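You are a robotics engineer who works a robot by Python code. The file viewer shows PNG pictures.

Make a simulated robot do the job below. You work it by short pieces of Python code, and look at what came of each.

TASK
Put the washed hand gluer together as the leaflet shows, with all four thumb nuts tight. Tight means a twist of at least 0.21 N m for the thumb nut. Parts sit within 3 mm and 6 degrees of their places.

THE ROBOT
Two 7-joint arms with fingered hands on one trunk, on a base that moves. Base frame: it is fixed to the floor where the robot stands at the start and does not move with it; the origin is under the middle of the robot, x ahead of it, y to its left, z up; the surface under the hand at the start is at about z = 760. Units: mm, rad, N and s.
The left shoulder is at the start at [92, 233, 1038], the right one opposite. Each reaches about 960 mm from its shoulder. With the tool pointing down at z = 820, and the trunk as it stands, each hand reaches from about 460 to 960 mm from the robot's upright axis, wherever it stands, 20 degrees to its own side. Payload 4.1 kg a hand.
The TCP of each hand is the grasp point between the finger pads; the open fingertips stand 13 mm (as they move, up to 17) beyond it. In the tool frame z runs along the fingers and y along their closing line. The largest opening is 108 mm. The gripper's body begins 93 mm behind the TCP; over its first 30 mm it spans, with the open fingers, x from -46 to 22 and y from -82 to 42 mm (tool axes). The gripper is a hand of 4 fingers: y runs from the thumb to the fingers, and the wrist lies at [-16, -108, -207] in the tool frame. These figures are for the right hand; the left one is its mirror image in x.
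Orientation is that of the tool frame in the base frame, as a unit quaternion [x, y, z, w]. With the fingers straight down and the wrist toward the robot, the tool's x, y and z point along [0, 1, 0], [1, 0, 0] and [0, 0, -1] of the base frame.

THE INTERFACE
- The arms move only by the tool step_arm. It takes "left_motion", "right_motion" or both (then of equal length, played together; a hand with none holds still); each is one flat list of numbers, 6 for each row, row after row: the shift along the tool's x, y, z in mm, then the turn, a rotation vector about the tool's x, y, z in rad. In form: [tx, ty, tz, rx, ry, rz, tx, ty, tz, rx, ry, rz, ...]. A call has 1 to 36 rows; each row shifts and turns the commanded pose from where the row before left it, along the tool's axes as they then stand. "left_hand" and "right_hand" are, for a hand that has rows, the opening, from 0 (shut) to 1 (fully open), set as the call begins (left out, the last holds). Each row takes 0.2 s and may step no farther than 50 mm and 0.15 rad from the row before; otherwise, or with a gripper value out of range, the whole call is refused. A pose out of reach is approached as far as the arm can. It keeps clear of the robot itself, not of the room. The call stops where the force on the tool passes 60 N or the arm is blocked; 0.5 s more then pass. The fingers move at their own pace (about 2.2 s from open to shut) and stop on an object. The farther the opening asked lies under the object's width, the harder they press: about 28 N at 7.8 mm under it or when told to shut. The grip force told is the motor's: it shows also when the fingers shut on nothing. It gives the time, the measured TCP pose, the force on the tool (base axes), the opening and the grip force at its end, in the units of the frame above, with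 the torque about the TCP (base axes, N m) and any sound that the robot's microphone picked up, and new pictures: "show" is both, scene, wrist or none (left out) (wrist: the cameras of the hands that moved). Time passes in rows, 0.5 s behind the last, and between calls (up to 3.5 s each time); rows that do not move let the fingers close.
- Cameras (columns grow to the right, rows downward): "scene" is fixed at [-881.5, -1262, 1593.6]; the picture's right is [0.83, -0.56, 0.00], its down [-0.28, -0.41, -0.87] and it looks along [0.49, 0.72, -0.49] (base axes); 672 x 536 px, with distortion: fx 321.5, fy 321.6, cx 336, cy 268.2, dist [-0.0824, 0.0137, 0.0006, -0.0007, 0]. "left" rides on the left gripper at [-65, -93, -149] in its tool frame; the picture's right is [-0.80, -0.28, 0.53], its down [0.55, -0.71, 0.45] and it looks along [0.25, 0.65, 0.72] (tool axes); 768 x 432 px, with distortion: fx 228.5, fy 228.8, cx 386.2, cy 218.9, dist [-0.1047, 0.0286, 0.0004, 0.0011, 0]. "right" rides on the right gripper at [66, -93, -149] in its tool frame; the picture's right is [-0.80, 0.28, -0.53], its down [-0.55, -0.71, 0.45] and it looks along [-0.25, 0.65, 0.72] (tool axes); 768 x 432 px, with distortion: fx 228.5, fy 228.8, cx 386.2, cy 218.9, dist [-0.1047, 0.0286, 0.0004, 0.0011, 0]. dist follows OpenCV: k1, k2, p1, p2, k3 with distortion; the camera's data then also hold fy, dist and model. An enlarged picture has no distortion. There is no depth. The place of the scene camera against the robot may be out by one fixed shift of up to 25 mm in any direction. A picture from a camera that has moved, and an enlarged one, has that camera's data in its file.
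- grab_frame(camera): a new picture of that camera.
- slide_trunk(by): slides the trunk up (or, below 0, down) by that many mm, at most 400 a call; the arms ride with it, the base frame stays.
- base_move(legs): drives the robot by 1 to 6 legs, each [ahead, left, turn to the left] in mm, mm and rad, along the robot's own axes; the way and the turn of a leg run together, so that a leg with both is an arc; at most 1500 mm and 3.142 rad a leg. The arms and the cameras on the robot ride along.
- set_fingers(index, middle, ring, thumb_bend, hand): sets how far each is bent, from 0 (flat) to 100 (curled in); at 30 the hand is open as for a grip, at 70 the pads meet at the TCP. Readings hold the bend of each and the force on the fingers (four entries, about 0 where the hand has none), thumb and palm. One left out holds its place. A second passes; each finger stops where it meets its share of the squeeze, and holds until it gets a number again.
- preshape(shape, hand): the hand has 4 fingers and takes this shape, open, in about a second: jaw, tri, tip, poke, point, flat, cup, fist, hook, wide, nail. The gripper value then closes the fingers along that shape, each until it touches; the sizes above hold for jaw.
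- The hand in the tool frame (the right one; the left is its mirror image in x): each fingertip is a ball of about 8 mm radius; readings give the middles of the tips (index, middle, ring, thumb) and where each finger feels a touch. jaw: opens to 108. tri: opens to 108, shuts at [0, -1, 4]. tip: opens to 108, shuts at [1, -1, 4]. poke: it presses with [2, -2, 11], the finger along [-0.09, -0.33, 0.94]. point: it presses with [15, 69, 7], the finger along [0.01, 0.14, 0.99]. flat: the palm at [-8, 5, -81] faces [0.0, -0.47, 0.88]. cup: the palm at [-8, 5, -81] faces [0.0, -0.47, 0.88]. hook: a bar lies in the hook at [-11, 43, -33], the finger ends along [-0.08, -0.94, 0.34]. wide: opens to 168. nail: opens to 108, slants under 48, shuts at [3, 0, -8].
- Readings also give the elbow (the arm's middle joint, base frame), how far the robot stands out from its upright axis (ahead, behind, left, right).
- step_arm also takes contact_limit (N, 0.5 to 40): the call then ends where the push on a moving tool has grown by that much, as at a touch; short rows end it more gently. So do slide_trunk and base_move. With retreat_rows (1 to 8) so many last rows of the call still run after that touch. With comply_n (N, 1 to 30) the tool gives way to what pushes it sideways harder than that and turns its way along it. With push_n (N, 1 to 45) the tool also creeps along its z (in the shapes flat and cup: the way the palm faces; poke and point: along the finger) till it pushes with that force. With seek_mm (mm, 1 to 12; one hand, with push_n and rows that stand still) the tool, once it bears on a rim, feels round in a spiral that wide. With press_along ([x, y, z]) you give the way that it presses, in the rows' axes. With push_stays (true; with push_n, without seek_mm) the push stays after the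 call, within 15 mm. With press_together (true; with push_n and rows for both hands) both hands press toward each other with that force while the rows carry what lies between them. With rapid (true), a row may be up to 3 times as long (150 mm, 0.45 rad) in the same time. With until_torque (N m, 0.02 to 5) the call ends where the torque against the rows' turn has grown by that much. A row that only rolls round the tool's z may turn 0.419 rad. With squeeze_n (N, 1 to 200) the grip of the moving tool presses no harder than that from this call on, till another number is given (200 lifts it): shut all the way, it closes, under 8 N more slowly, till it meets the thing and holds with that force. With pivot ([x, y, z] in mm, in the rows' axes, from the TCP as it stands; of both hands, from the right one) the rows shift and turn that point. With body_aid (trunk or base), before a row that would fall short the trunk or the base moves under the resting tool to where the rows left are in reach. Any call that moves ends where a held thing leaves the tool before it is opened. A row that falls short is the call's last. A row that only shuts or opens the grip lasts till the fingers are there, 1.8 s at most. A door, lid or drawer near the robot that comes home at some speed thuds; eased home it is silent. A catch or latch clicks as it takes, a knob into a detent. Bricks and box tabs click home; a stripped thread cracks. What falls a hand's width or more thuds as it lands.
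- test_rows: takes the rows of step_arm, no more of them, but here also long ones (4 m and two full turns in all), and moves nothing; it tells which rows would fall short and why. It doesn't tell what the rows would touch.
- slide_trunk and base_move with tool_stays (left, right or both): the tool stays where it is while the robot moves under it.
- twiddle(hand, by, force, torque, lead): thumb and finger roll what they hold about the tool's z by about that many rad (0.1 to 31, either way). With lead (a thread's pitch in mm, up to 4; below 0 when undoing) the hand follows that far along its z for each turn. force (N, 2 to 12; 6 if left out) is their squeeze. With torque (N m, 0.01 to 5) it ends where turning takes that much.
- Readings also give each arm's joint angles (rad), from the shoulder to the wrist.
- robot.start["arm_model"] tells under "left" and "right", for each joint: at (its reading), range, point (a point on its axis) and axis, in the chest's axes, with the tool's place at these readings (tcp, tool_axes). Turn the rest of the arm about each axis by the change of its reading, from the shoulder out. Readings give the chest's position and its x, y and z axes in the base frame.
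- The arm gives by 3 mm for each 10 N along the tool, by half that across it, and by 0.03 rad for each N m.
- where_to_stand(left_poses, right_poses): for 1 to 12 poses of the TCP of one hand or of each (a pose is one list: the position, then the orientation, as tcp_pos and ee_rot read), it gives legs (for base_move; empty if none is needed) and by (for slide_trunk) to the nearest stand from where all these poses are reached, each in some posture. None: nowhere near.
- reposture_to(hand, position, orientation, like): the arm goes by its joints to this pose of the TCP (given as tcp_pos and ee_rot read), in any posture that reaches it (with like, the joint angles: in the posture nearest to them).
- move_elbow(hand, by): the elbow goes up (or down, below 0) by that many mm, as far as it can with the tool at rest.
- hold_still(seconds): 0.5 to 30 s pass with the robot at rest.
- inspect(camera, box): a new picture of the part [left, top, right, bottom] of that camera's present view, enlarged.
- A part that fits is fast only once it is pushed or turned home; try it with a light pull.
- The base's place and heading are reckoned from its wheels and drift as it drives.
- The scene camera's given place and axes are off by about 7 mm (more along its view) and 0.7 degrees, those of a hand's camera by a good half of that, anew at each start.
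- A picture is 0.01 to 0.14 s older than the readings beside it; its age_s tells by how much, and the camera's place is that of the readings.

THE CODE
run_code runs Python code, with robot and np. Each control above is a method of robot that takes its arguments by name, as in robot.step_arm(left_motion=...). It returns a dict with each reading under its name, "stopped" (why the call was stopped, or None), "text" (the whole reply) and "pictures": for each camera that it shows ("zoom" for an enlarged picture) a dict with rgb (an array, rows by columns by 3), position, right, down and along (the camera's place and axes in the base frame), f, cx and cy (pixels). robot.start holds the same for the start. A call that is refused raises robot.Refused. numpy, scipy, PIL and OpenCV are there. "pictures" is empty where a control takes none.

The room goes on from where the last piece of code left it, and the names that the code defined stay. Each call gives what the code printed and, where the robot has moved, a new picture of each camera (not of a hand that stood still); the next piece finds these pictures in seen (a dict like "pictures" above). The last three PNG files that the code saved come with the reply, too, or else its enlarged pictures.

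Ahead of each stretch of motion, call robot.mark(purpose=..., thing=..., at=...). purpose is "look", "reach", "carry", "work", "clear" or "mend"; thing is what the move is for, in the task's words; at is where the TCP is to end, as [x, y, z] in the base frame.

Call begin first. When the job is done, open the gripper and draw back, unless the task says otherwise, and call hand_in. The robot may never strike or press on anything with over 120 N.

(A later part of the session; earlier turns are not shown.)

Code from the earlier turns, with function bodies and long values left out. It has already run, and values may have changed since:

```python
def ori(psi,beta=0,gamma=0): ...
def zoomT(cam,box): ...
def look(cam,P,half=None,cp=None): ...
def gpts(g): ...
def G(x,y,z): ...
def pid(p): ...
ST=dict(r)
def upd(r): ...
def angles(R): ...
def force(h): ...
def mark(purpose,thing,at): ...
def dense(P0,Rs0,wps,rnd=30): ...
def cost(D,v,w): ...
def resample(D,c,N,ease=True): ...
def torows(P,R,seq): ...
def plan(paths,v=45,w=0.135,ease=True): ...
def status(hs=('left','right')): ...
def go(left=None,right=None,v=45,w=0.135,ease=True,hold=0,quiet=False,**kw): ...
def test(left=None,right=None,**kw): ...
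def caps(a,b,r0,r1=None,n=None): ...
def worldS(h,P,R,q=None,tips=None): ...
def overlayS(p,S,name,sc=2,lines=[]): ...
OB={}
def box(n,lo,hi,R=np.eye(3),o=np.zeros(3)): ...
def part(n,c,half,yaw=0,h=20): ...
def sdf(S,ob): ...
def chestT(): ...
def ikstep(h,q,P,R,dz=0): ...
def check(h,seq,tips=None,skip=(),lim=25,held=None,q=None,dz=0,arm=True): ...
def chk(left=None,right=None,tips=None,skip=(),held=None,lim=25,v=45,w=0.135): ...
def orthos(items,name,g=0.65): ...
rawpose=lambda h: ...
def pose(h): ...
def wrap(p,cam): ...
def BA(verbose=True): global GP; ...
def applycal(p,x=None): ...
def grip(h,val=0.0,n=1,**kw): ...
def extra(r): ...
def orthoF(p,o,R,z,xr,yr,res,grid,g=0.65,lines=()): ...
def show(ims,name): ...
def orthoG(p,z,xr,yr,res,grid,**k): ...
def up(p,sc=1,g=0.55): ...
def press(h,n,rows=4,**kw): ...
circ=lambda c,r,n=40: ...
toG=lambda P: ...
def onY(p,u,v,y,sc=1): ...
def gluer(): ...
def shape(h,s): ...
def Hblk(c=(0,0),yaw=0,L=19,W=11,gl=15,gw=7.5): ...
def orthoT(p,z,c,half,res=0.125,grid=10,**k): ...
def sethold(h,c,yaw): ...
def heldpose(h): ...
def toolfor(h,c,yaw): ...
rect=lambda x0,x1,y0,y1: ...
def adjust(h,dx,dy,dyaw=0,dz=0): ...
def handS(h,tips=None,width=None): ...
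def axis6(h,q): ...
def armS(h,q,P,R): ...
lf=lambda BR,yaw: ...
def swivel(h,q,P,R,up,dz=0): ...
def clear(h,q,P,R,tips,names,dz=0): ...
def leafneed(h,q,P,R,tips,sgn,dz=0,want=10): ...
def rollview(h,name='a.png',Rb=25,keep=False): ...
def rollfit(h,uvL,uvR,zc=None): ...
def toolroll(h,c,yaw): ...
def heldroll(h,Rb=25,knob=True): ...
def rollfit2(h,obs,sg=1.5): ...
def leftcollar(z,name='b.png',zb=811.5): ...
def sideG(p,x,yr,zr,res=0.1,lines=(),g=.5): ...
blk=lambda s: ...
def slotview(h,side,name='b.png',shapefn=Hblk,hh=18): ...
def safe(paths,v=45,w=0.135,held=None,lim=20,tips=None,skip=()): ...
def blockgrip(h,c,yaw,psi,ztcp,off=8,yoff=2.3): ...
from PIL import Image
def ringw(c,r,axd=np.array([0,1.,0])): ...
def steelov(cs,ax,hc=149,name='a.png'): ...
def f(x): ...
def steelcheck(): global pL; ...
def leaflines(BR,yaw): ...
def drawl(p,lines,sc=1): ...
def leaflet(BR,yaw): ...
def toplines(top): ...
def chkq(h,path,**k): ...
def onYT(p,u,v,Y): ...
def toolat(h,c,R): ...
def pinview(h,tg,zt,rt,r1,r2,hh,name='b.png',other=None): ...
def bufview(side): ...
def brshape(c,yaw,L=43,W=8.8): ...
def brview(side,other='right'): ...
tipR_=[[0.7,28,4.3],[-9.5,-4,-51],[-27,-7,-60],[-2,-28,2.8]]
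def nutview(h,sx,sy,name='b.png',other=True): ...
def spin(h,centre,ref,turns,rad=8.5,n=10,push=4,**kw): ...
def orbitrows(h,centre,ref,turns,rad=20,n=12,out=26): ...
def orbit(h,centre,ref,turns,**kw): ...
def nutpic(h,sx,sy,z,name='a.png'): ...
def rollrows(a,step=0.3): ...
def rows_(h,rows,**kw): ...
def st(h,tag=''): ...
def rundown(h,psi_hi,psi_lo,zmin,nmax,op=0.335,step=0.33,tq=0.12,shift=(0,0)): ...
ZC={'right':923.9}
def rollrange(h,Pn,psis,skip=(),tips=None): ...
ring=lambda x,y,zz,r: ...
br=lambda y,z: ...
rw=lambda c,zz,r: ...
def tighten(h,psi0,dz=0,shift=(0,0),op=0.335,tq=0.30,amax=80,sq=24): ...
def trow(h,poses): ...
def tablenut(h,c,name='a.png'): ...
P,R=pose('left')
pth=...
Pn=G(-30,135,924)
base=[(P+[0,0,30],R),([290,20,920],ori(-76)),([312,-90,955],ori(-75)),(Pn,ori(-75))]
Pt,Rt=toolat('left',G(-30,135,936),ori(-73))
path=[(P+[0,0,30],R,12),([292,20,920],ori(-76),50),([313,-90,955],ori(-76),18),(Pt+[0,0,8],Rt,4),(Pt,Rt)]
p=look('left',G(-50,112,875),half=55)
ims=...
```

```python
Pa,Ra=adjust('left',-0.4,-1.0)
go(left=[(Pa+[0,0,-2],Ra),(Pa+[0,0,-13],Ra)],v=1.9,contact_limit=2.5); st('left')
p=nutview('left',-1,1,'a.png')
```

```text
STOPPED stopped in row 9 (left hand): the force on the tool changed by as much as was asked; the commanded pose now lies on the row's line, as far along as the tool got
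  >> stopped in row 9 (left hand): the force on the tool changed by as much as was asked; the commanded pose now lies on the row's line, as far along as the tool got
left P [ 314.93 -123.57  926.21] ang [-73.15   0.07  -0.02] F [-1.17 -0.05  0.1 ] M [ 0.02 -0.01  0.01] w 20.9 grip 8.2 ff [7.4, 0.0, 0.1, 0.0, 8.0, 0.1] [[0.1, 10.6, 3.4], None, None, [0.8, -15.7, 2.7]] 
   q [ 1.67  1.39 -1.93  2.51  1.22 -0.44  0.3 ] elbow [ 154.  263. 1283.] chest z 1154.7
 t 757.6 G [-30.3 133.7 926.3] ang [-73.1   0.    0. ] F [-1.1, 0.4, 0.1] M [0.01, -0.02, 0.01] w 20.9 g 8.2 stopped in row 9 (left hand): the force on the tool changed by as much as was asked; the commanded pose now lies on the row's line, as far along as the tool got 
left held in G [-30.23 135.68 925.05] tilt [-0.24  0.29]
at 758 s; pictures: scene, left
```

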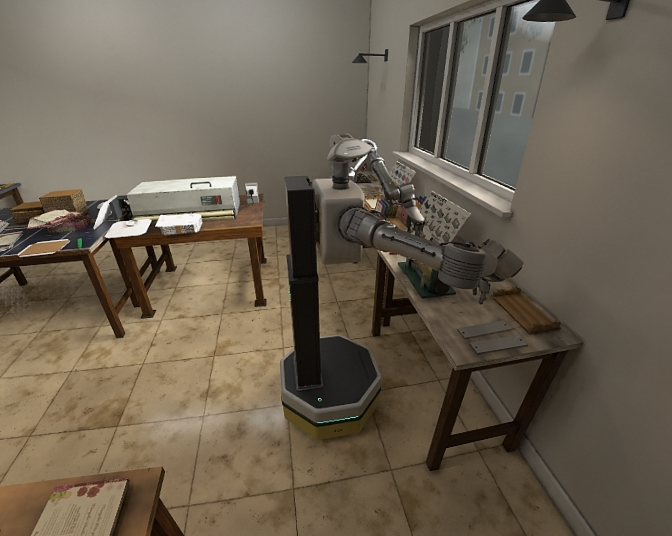

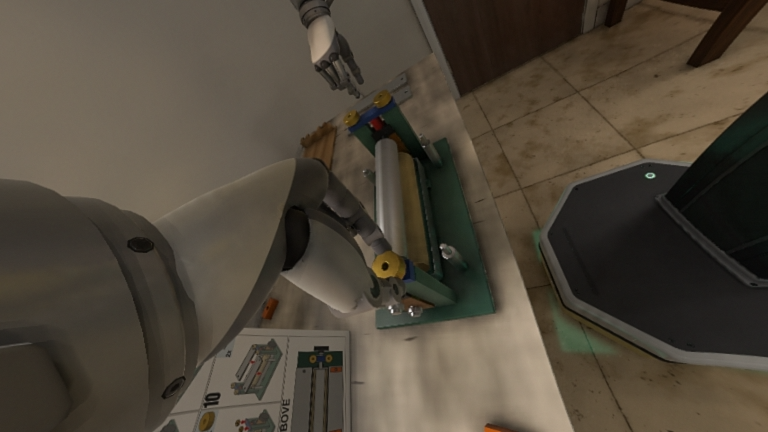

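View /workdir/runs/start0/a.png

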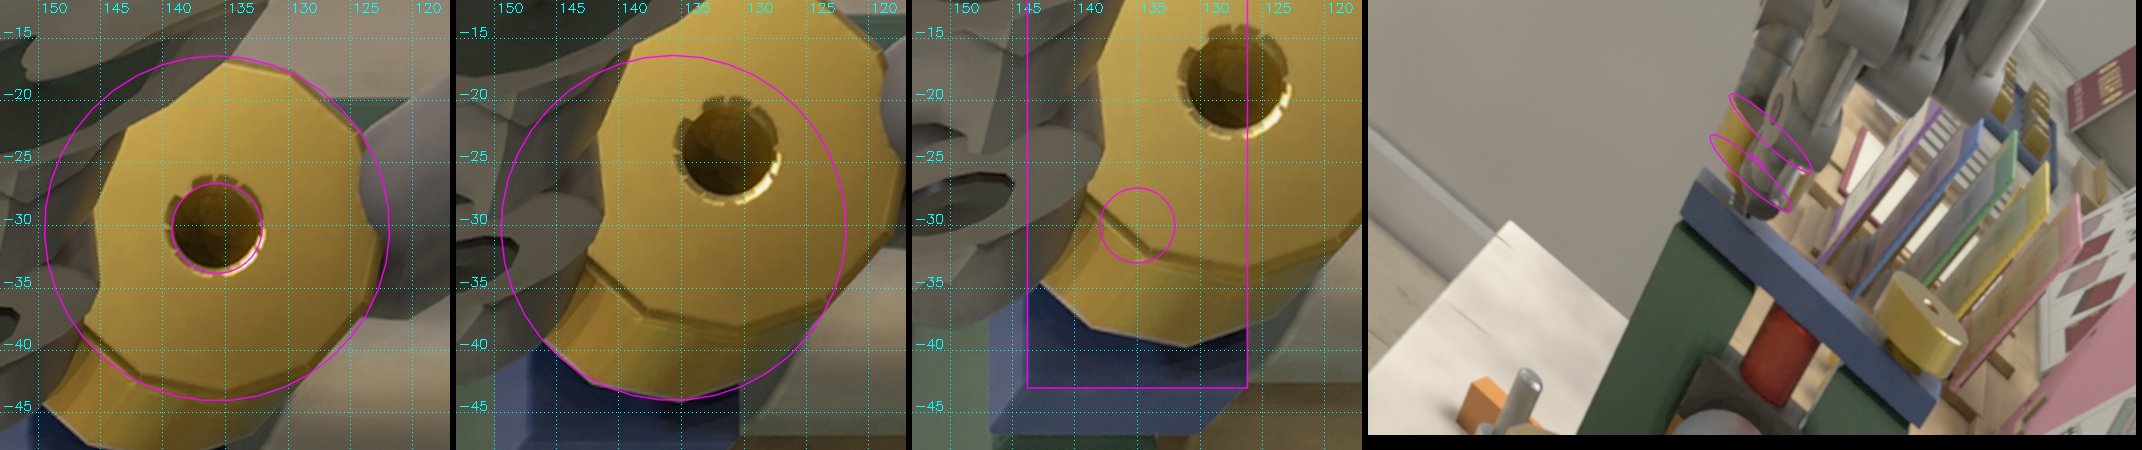

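```python
P,R=pose('left')
rows=[[0.]*6]*2+rollrows(np.radians(160),0.27)
mark('work','thumb nut',P+[0,0,-5])
r=rows_('left',rows,push_n=2.5,until_torque=0.12,pivot=[0.8,-1.7,0]); extra(r); st('left'); print(toG(pose('left')[0]))
pa,po=nutpic('left',-1,1,924.6)
```

```text
t 760.8 G [-31.4 136.4 924.8] ang [127.2   0.1   0.1] F [5.1, 1.0, 0.8] M [0.03, -0.01, 0.02] w 21.3 g 8.2  
[-30.75 136.47 925.2 ]
at 761 s; pictures: scene, left, a.png
```

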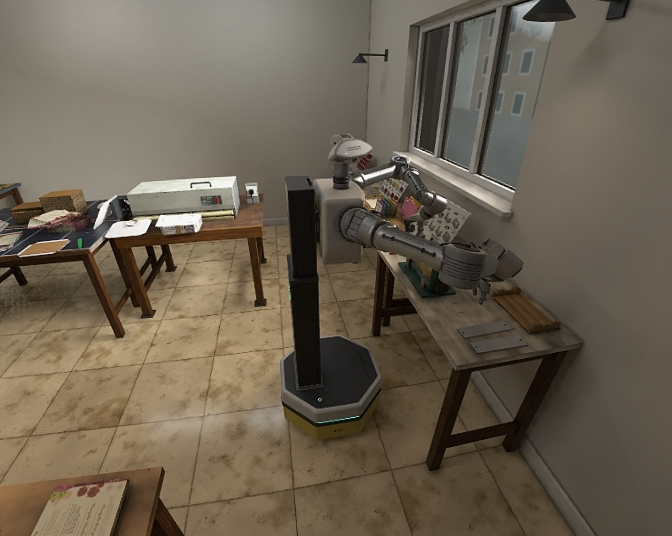

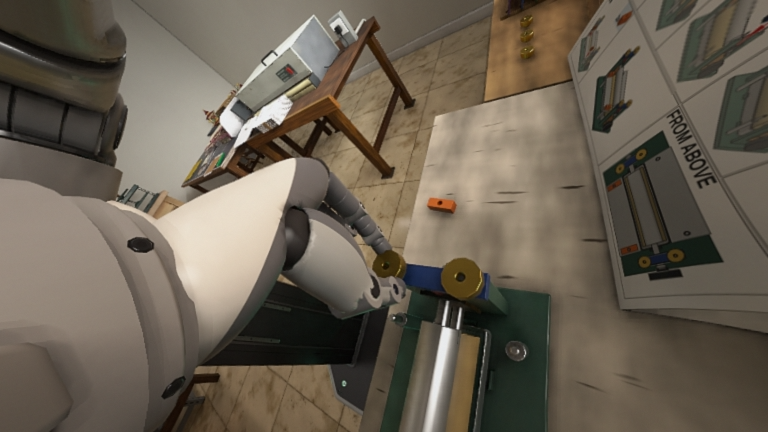

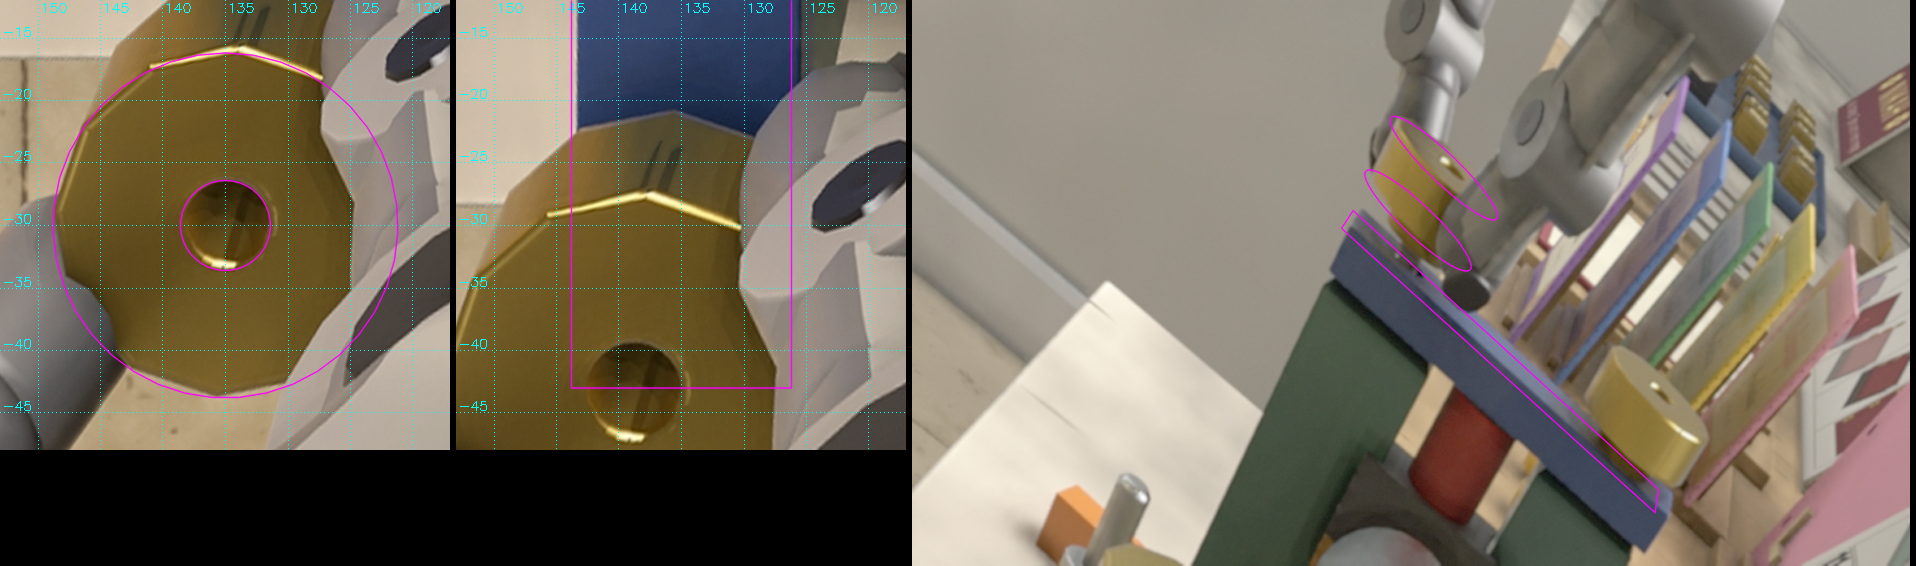

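```python
ZC['left']=925.0
res=rundown('left',-74,-235,922.2,4,shift=(1.7,-1.2)); print(res); print(toG(pose('left')[0]))
pa,po=nutpic('left',-1,1,922.7)
```

```text
0 t 768.8 G [-32.5 132.6 924.4] ang [124.7   0.1  -0. ] F [-3.9, -3.1, -0.1] M [0.0, 0.0, 0.01] w 23.8 g 10.0  
1 t 777.6 G [-29.7 134.2 924.7] ang [125.1   0.    0.2] F [0.8, 0.7, 1.0] M [0.03, 0.01, 0.03] w 20.9 g 10.0  
2 t 786.3 G [-31.1 134.7 924.2] ang [125.2   0.2   0.1] F [-2.5, 1.4, 0.6] M [0.07, 0.04, 0.02] w 22.2 g 10.0  
3 t 794.3 G [-31.6 136.4 921.9] ang [124.6   0.3  -0. ] F [0.6, 3.1, 0.6] M [0.0, 0.0, 0.01] w 23.0 g 10.1  
False
[-30.96 135.62 922.43]
at 794 s; pictures: scene, a.png
```

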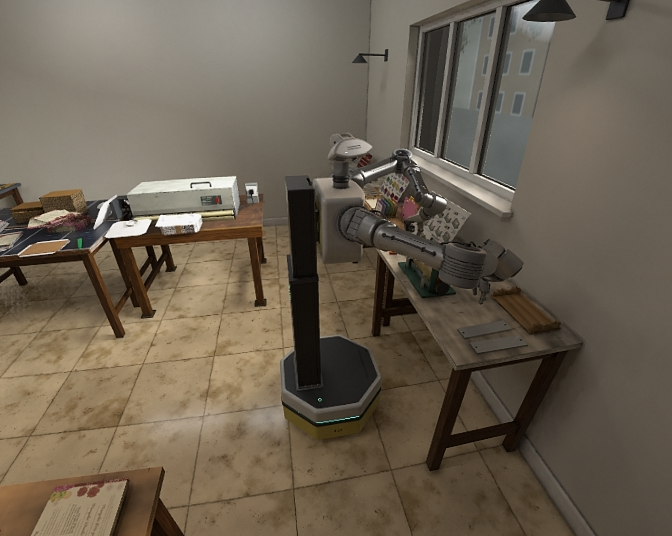

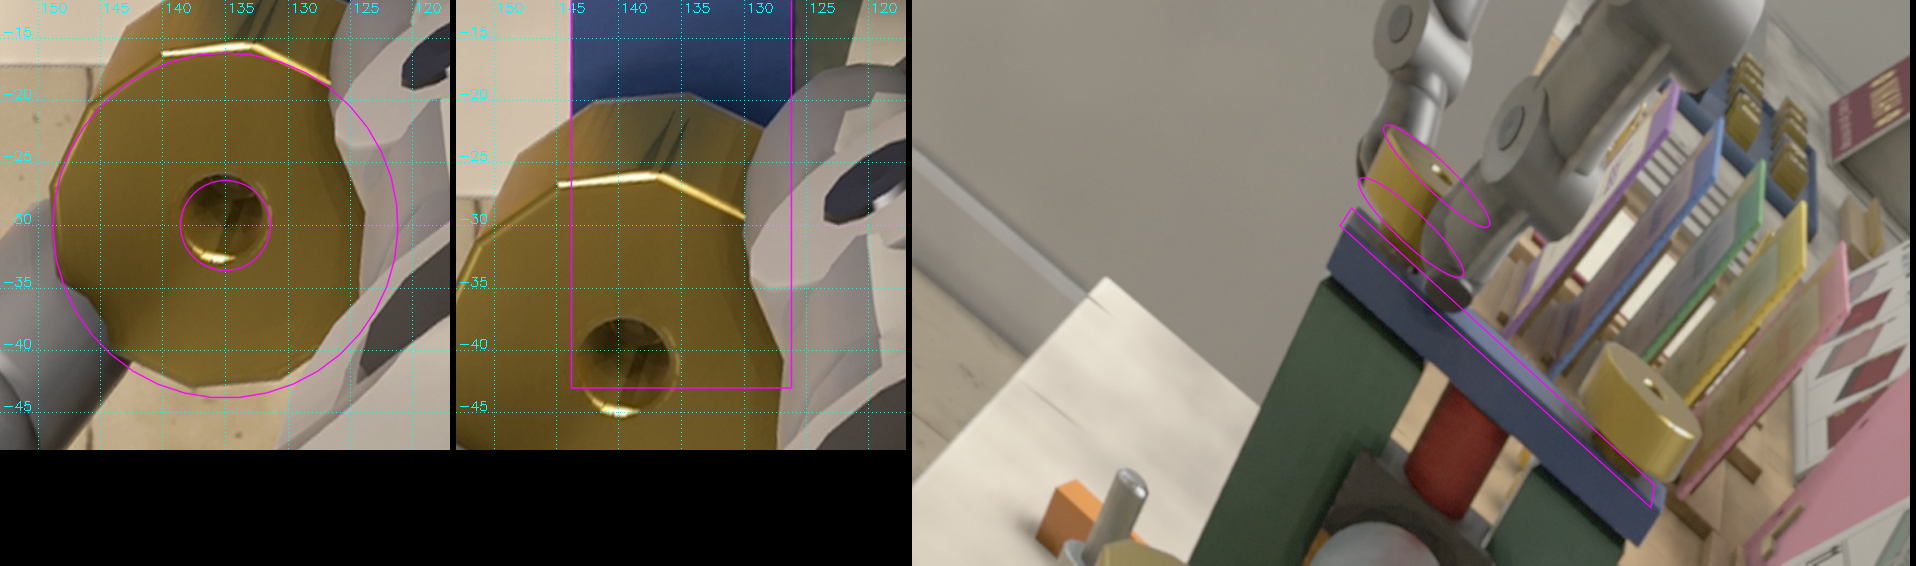

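```python
res=rundown('left',-74,-235,922.6,6,shift=(0.6,-0.2)); print(res); print(toG(pose('left')[0]))
pa,po=nutpic('left',-1,1,920.8)
```

```text
0 t 802.4 G [-29.3 135.6 922.4] ang [125.1   0.1   0.1] F [-1.7, 2.8, 0.0] M [0.03, -0.01, 0.04] w 22.2 g 10.0  
1 t 810.1 G [-31.2 133.7 922.6] ang [124.6   0.2  -0. ] F [-3.2, 2.3, -1.3] M [0.03, 0.05, -0.01] w 21.6 g 9.8  
2 t 818.5 G [-29.8 134.9 923.7] ang [125.2   0.3   0.2] F [-2.3, 2.3, 0.3] M [0.01, 0.01, 0.05] w 21.9 g 9.9  
3 t 826.5 G [-31.3 133.4 922.1] ang [124.8   0.2   0.1] F [-4.7, 2.5, 0.4] M [-0.01, 0.03, 0.05] w 22.8 g 10.4  
  >> stopped in row 11 (left hand): the torque grew by the amount asked; the commanded pose is now the measured one
4 t 835.0 G [-30.3 134.1 923. ] ang [165.    0.5   0. ] F [-0.2, 0.7, -0.2] M [0.01, 0.03, 0.08] w 22.5 g 9.3 stopped in row 11 (left hand): the torque grew by the amount asked; the commanded pose is now the measured one 
True
[-29.18 134.27 922.68]
at 835 s; pictures: scene, left, a.png
```

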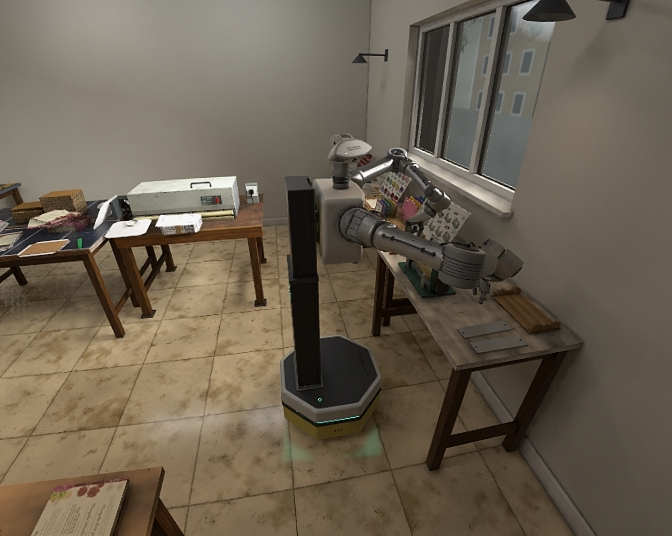

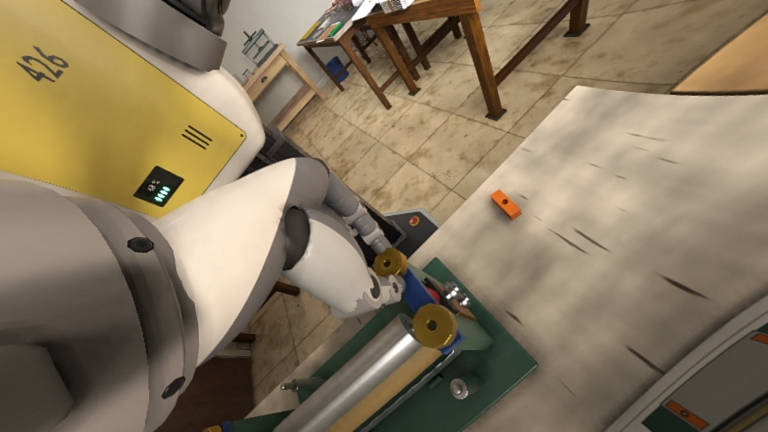

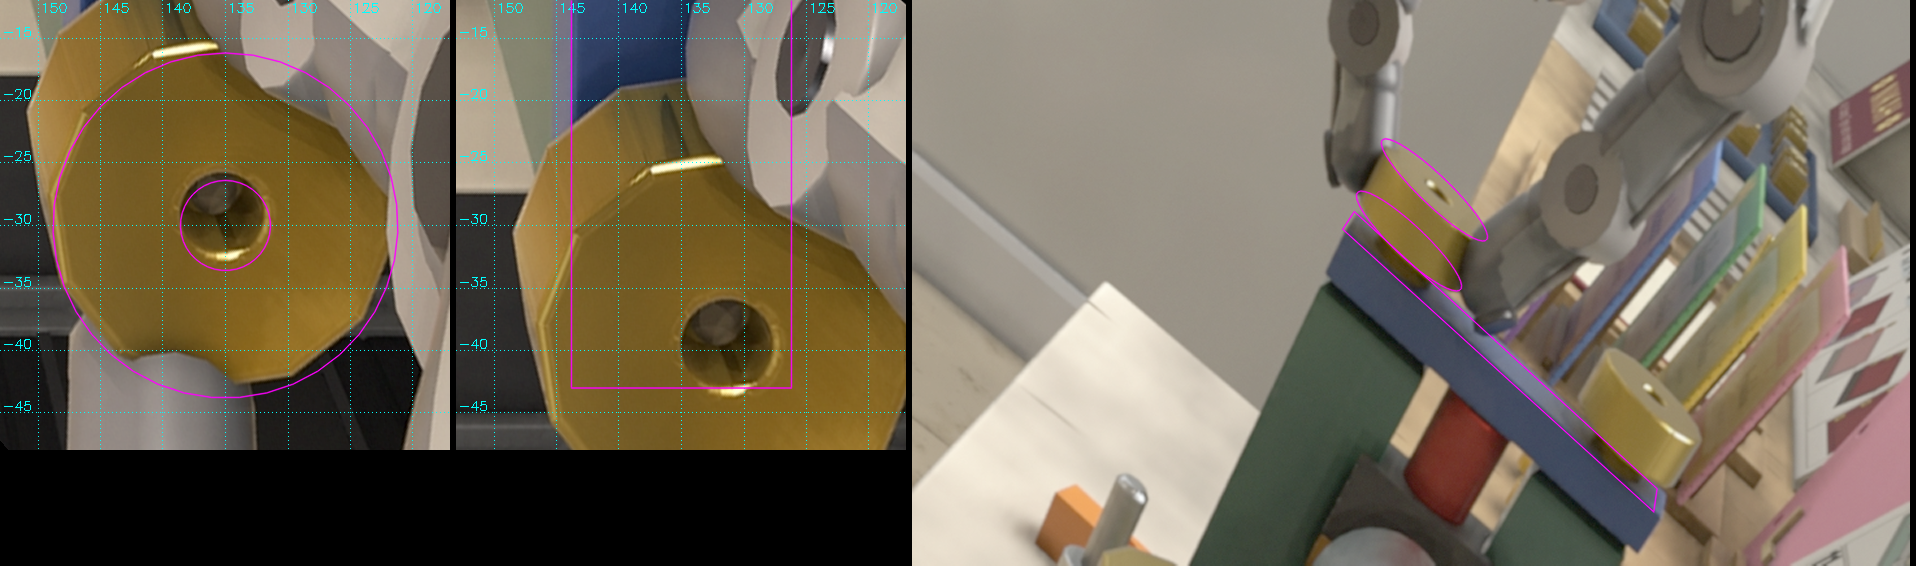

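```python
P,R=rawpose('left'); psi=angles(R)[0]; back=np.radians((-64-psi+90)%360-90)
rr=np.array(rollrows(-back,0.33)); rr[-3:,2]=1.15
r=rows_('left',np.vstack([np.zeros((2,6)),rr,np.zeros((1,6))]),left_hand=0.335); st('left','open'); print(toG(pose('left')[0]))
pa,po=nutpic('left',-1,1,920.8)
```

```text
open t 838.7 G [-30.1 134.7 919.4] ang [-64.3  -0.5  -0.3] F [0.8, -0.2, 0.4] M [-0.03, -0.02, 0.0] w 37.5 g 0.0  
[-29.92 134.68 919.14]
at 839 s; pictures: scene, left, a.png
```

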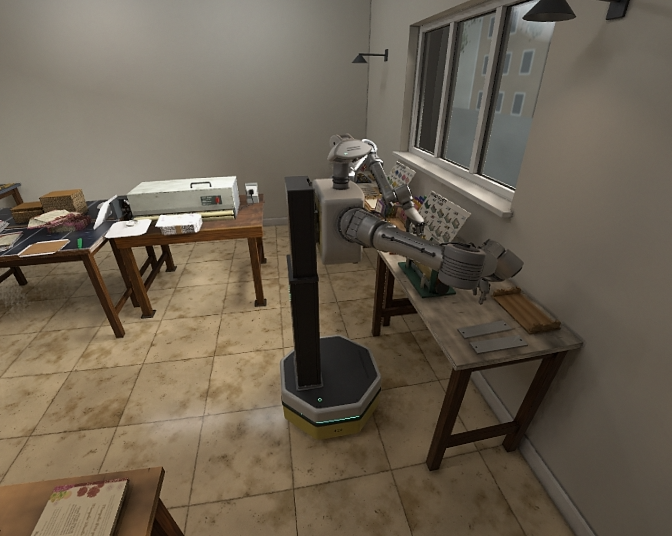

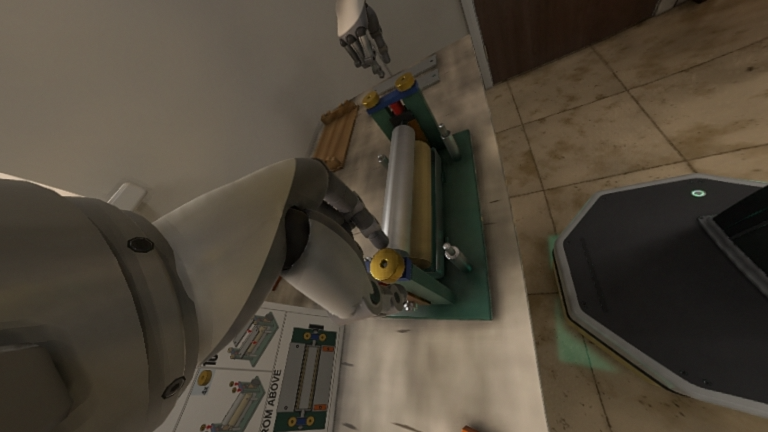

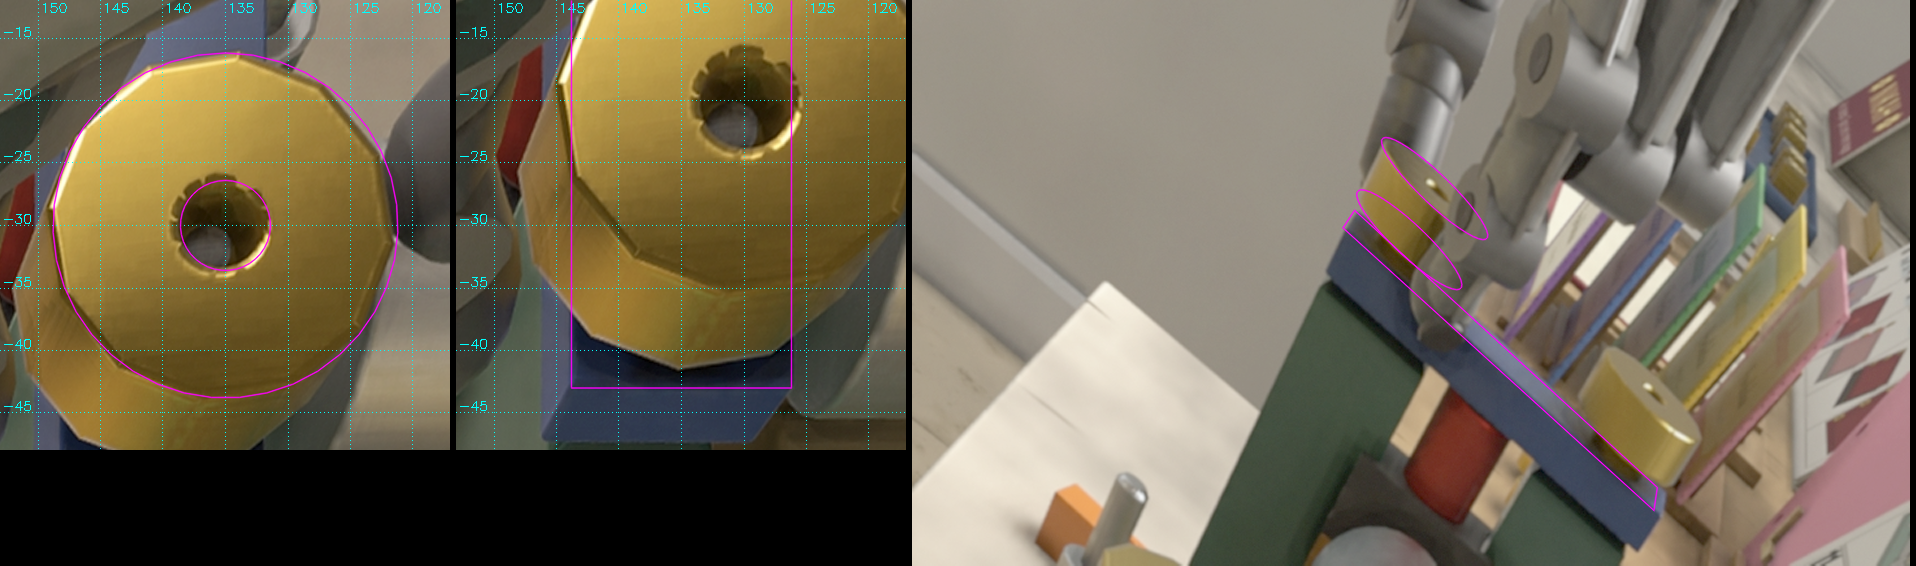

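```python
r=rows_('left',[[0.]*6]*5,squeeze_n=28,left_hand=0.0); extra(r); st('left','grip'); print(ST['left_touch'])
m0=ST['left_moment'][2]
r=rows_('left',[[0,0,0,0,0,0.07]]*18+[[0.]*6],until_torque=float(np.clip(0.33-m0,0.25,0.42))); extra(r); st('left','turn'); print(ST['left_touch'])
pa,po=nutpic('left',-1,1,920.6)
```

```text
grip t 840.6 G [-29.7 135.1 919.4] ang [-64.3  -0.5  -0.4] F [-0.7, 1.1, 0.4] M [-0.04, 0.02, 0.08] w 16.9 g 28.6  
[[-1.7, 13.2, 4.9], None, None, [1.1, -13.2, 2.4]]
  >> stopped in row 12 (left hand): the torque grew by the amount asked; the commanded pose is now the measured one
turn t 846.6 G [-30.3 134.8 919.9] ang [-108.6   -0.1   -0.9] F [-0.9, 1.2, -0.3] M [-0.04, 0.01, 0.28] w 16.7 g 28.1 stopped in row 12 (left hand): the torque grew by the amount asked; the commanded pose is now the measured one 
[[-0.8, 13.1, 3.6], None, None, [1.0, -13.5, 3.4]]
at 847 s; pictures: scene, left, a.png
```

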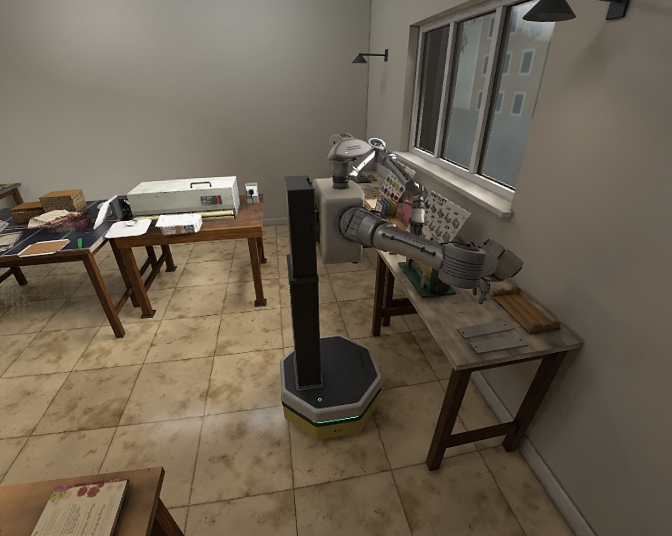

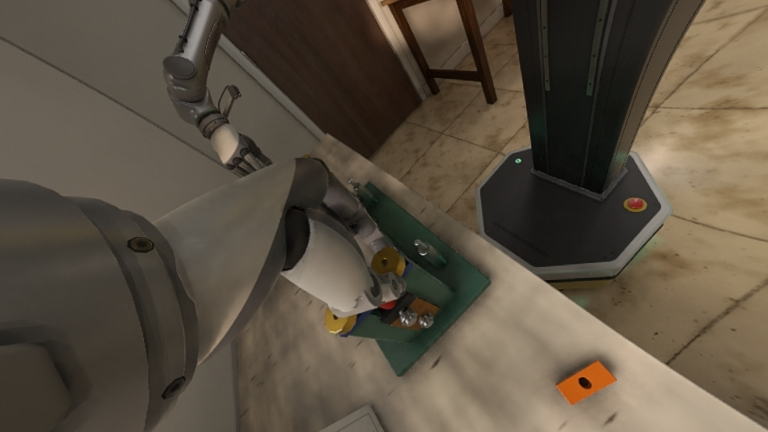

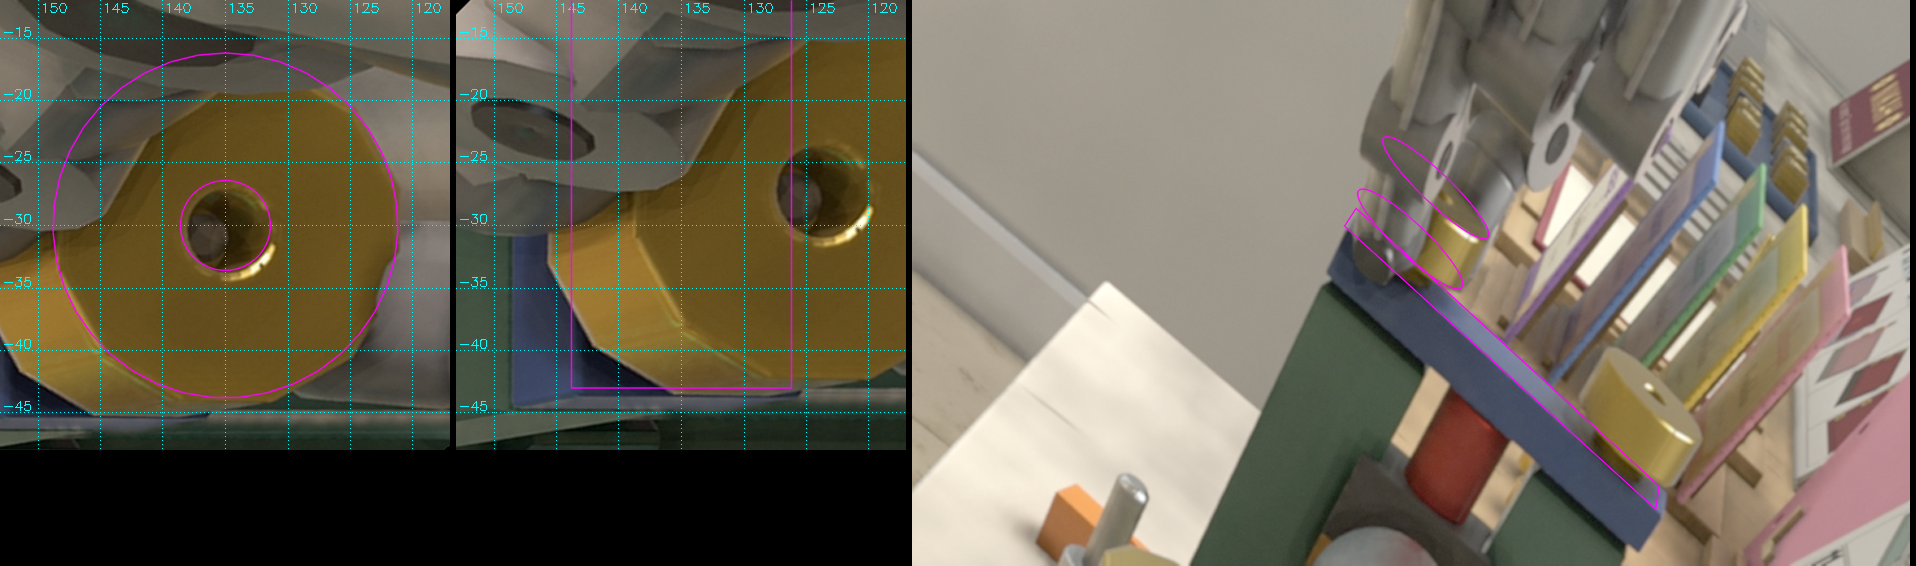

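```python
r=rows_('left',[[0,0,0,0,0,0.055]]*4+[[0.]*6]*2,until_torque=0.14); extra(r); st('left'); print(ST['left_touch'])
```

```text
t 849.5 G [-30.4 134.9 919.9] ang [-120.7    0.2   -1.2] F [0.0, 1.3, 0.7] M [0.01, 0.02, 0.37] w 17.2 g 28.2  
[[-0.5, 13.0, 3.5], None, None, [2.1, -14.2, 2.3]]
at 849 s; pictures: scene, left
```

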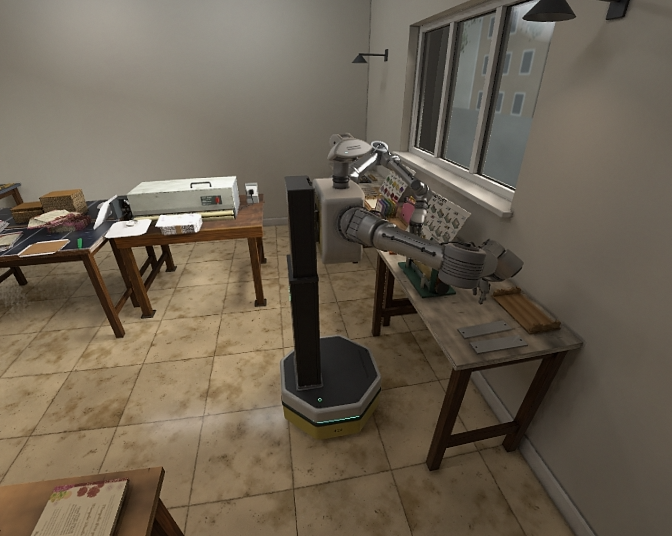

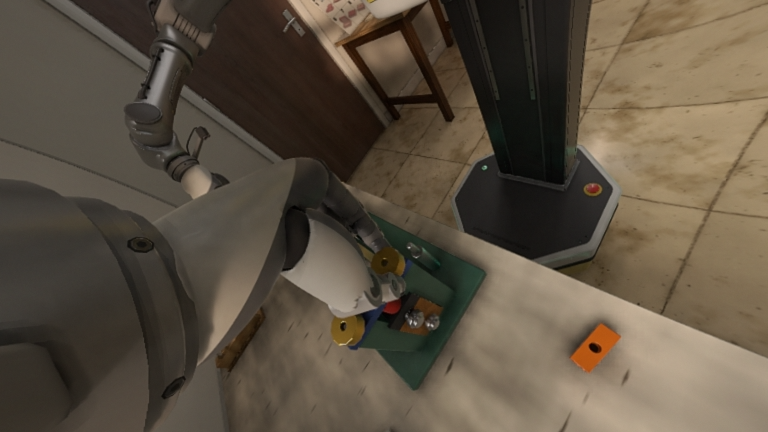

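View /workdir/runs/start0/leaflet.png

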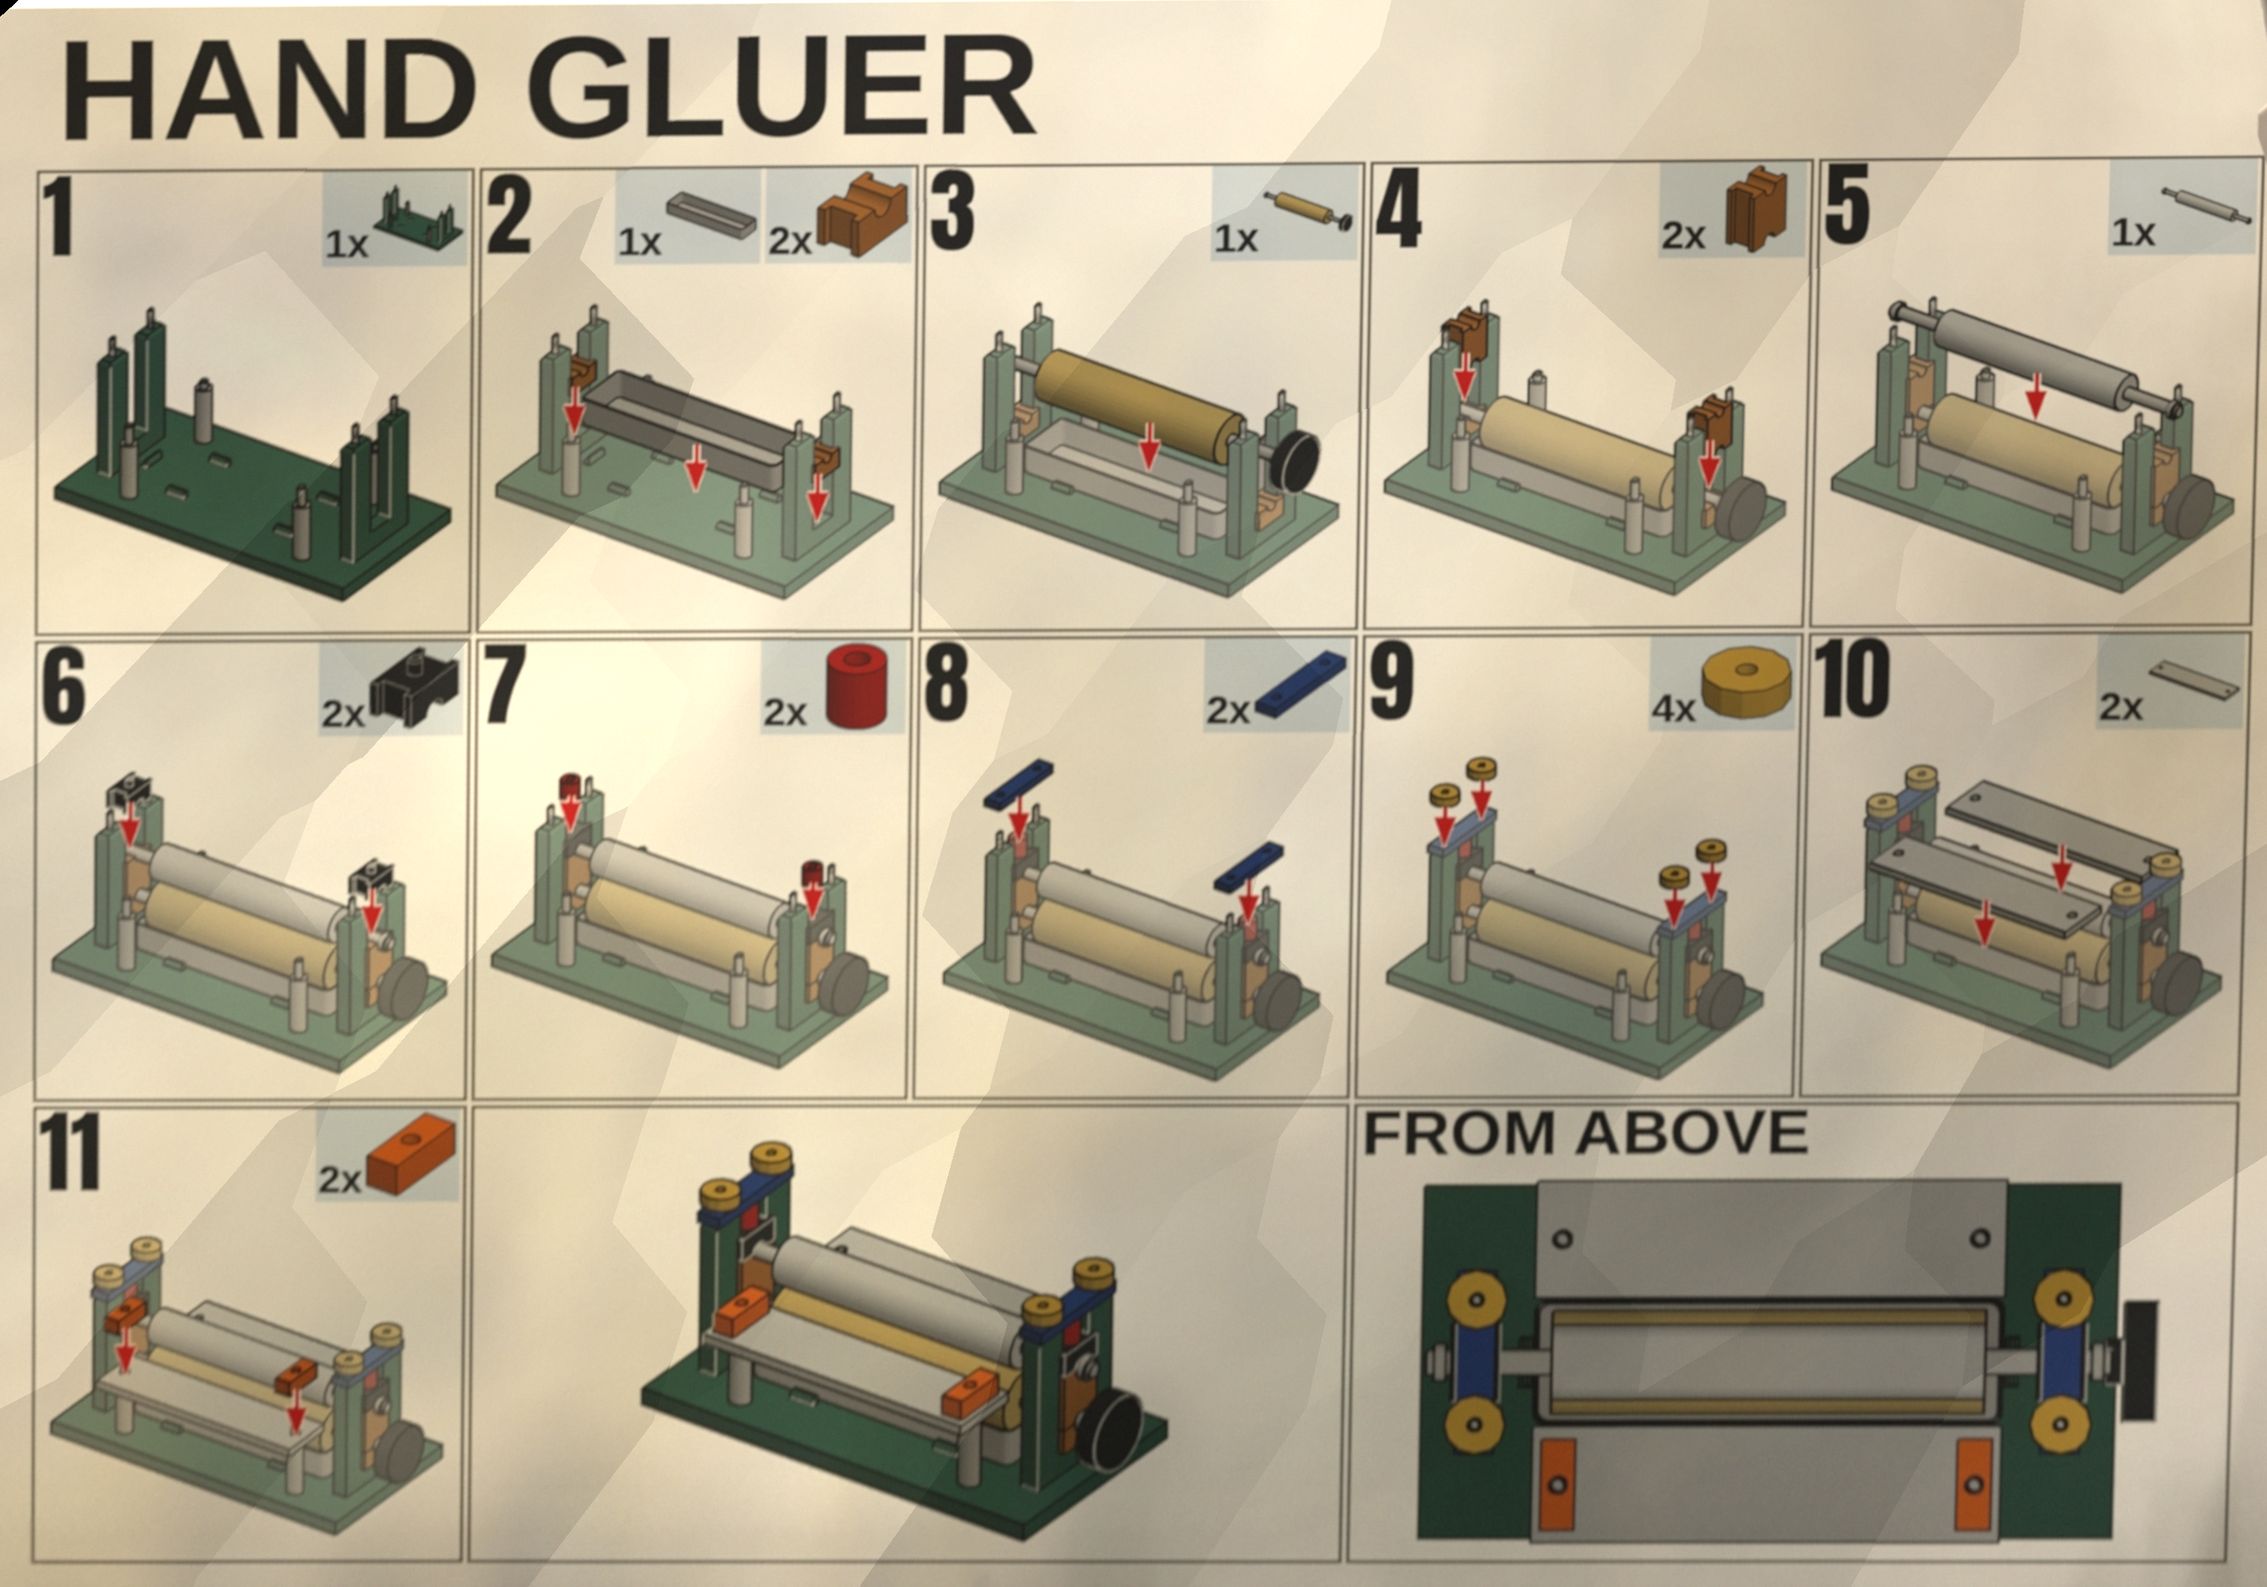

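```python
c=G(-30,135,0); box('nutFL',(-13,-13,910.5),(13,13,921),np.eye(3),np.array([c[0],c[1],0]))
for k in('table','wall','sill','rack','gbase','trough','knob','pinFL','pinBL','postFL'): print(k,OB[k][0],OB[k][1])
print(ST['right_joint angles'],pose('right')[0],angles(pose('right')[1]))
p=zoomT('scene',[330,-720,740],260) if False else None
r=robot.inspect(camera='scene',box=[420,300,600,440]); Image.fromarray(r['pictures']['zoom']['rgb']).save('a.png')
```

```text
table [504.  492.5 745. ] [ 264.  1307.5   15. ]
wall [ 834.    0. 1250.] [  66. 2000. 1250.]
sill [ 760.  786. 1069.] [  40. 1014.   23.]
rack [ 673. -591.  764.] [ 89. 139.   4.]
gbase [ 344.94 -257.52  766.  ] [ 85. 160.   6.]
trough [ 344.99 -257.3   786.5 ] [ 30.  109.   14.5]
knob [ 344.17 -427.51  815.  ] [28. 10. 28.]
pinFL [ 286.38 -160.95  811.5 ] [ 7.   7.  39.5]
pinBL [ 404.38 -161.48  805.5 ] [ 7.   7.  33.5]
postFL [ 316.3  -122.38  834.5 ] [13.75  7.   62.5 ]
[1.082, 1.473, -1.239, 2.005, 2.053, -0.831, -0.866] [ 398.96 -599.26  877.61] [79.83 -0.2  -0.06]
at 849 s; pictures: a.png
```

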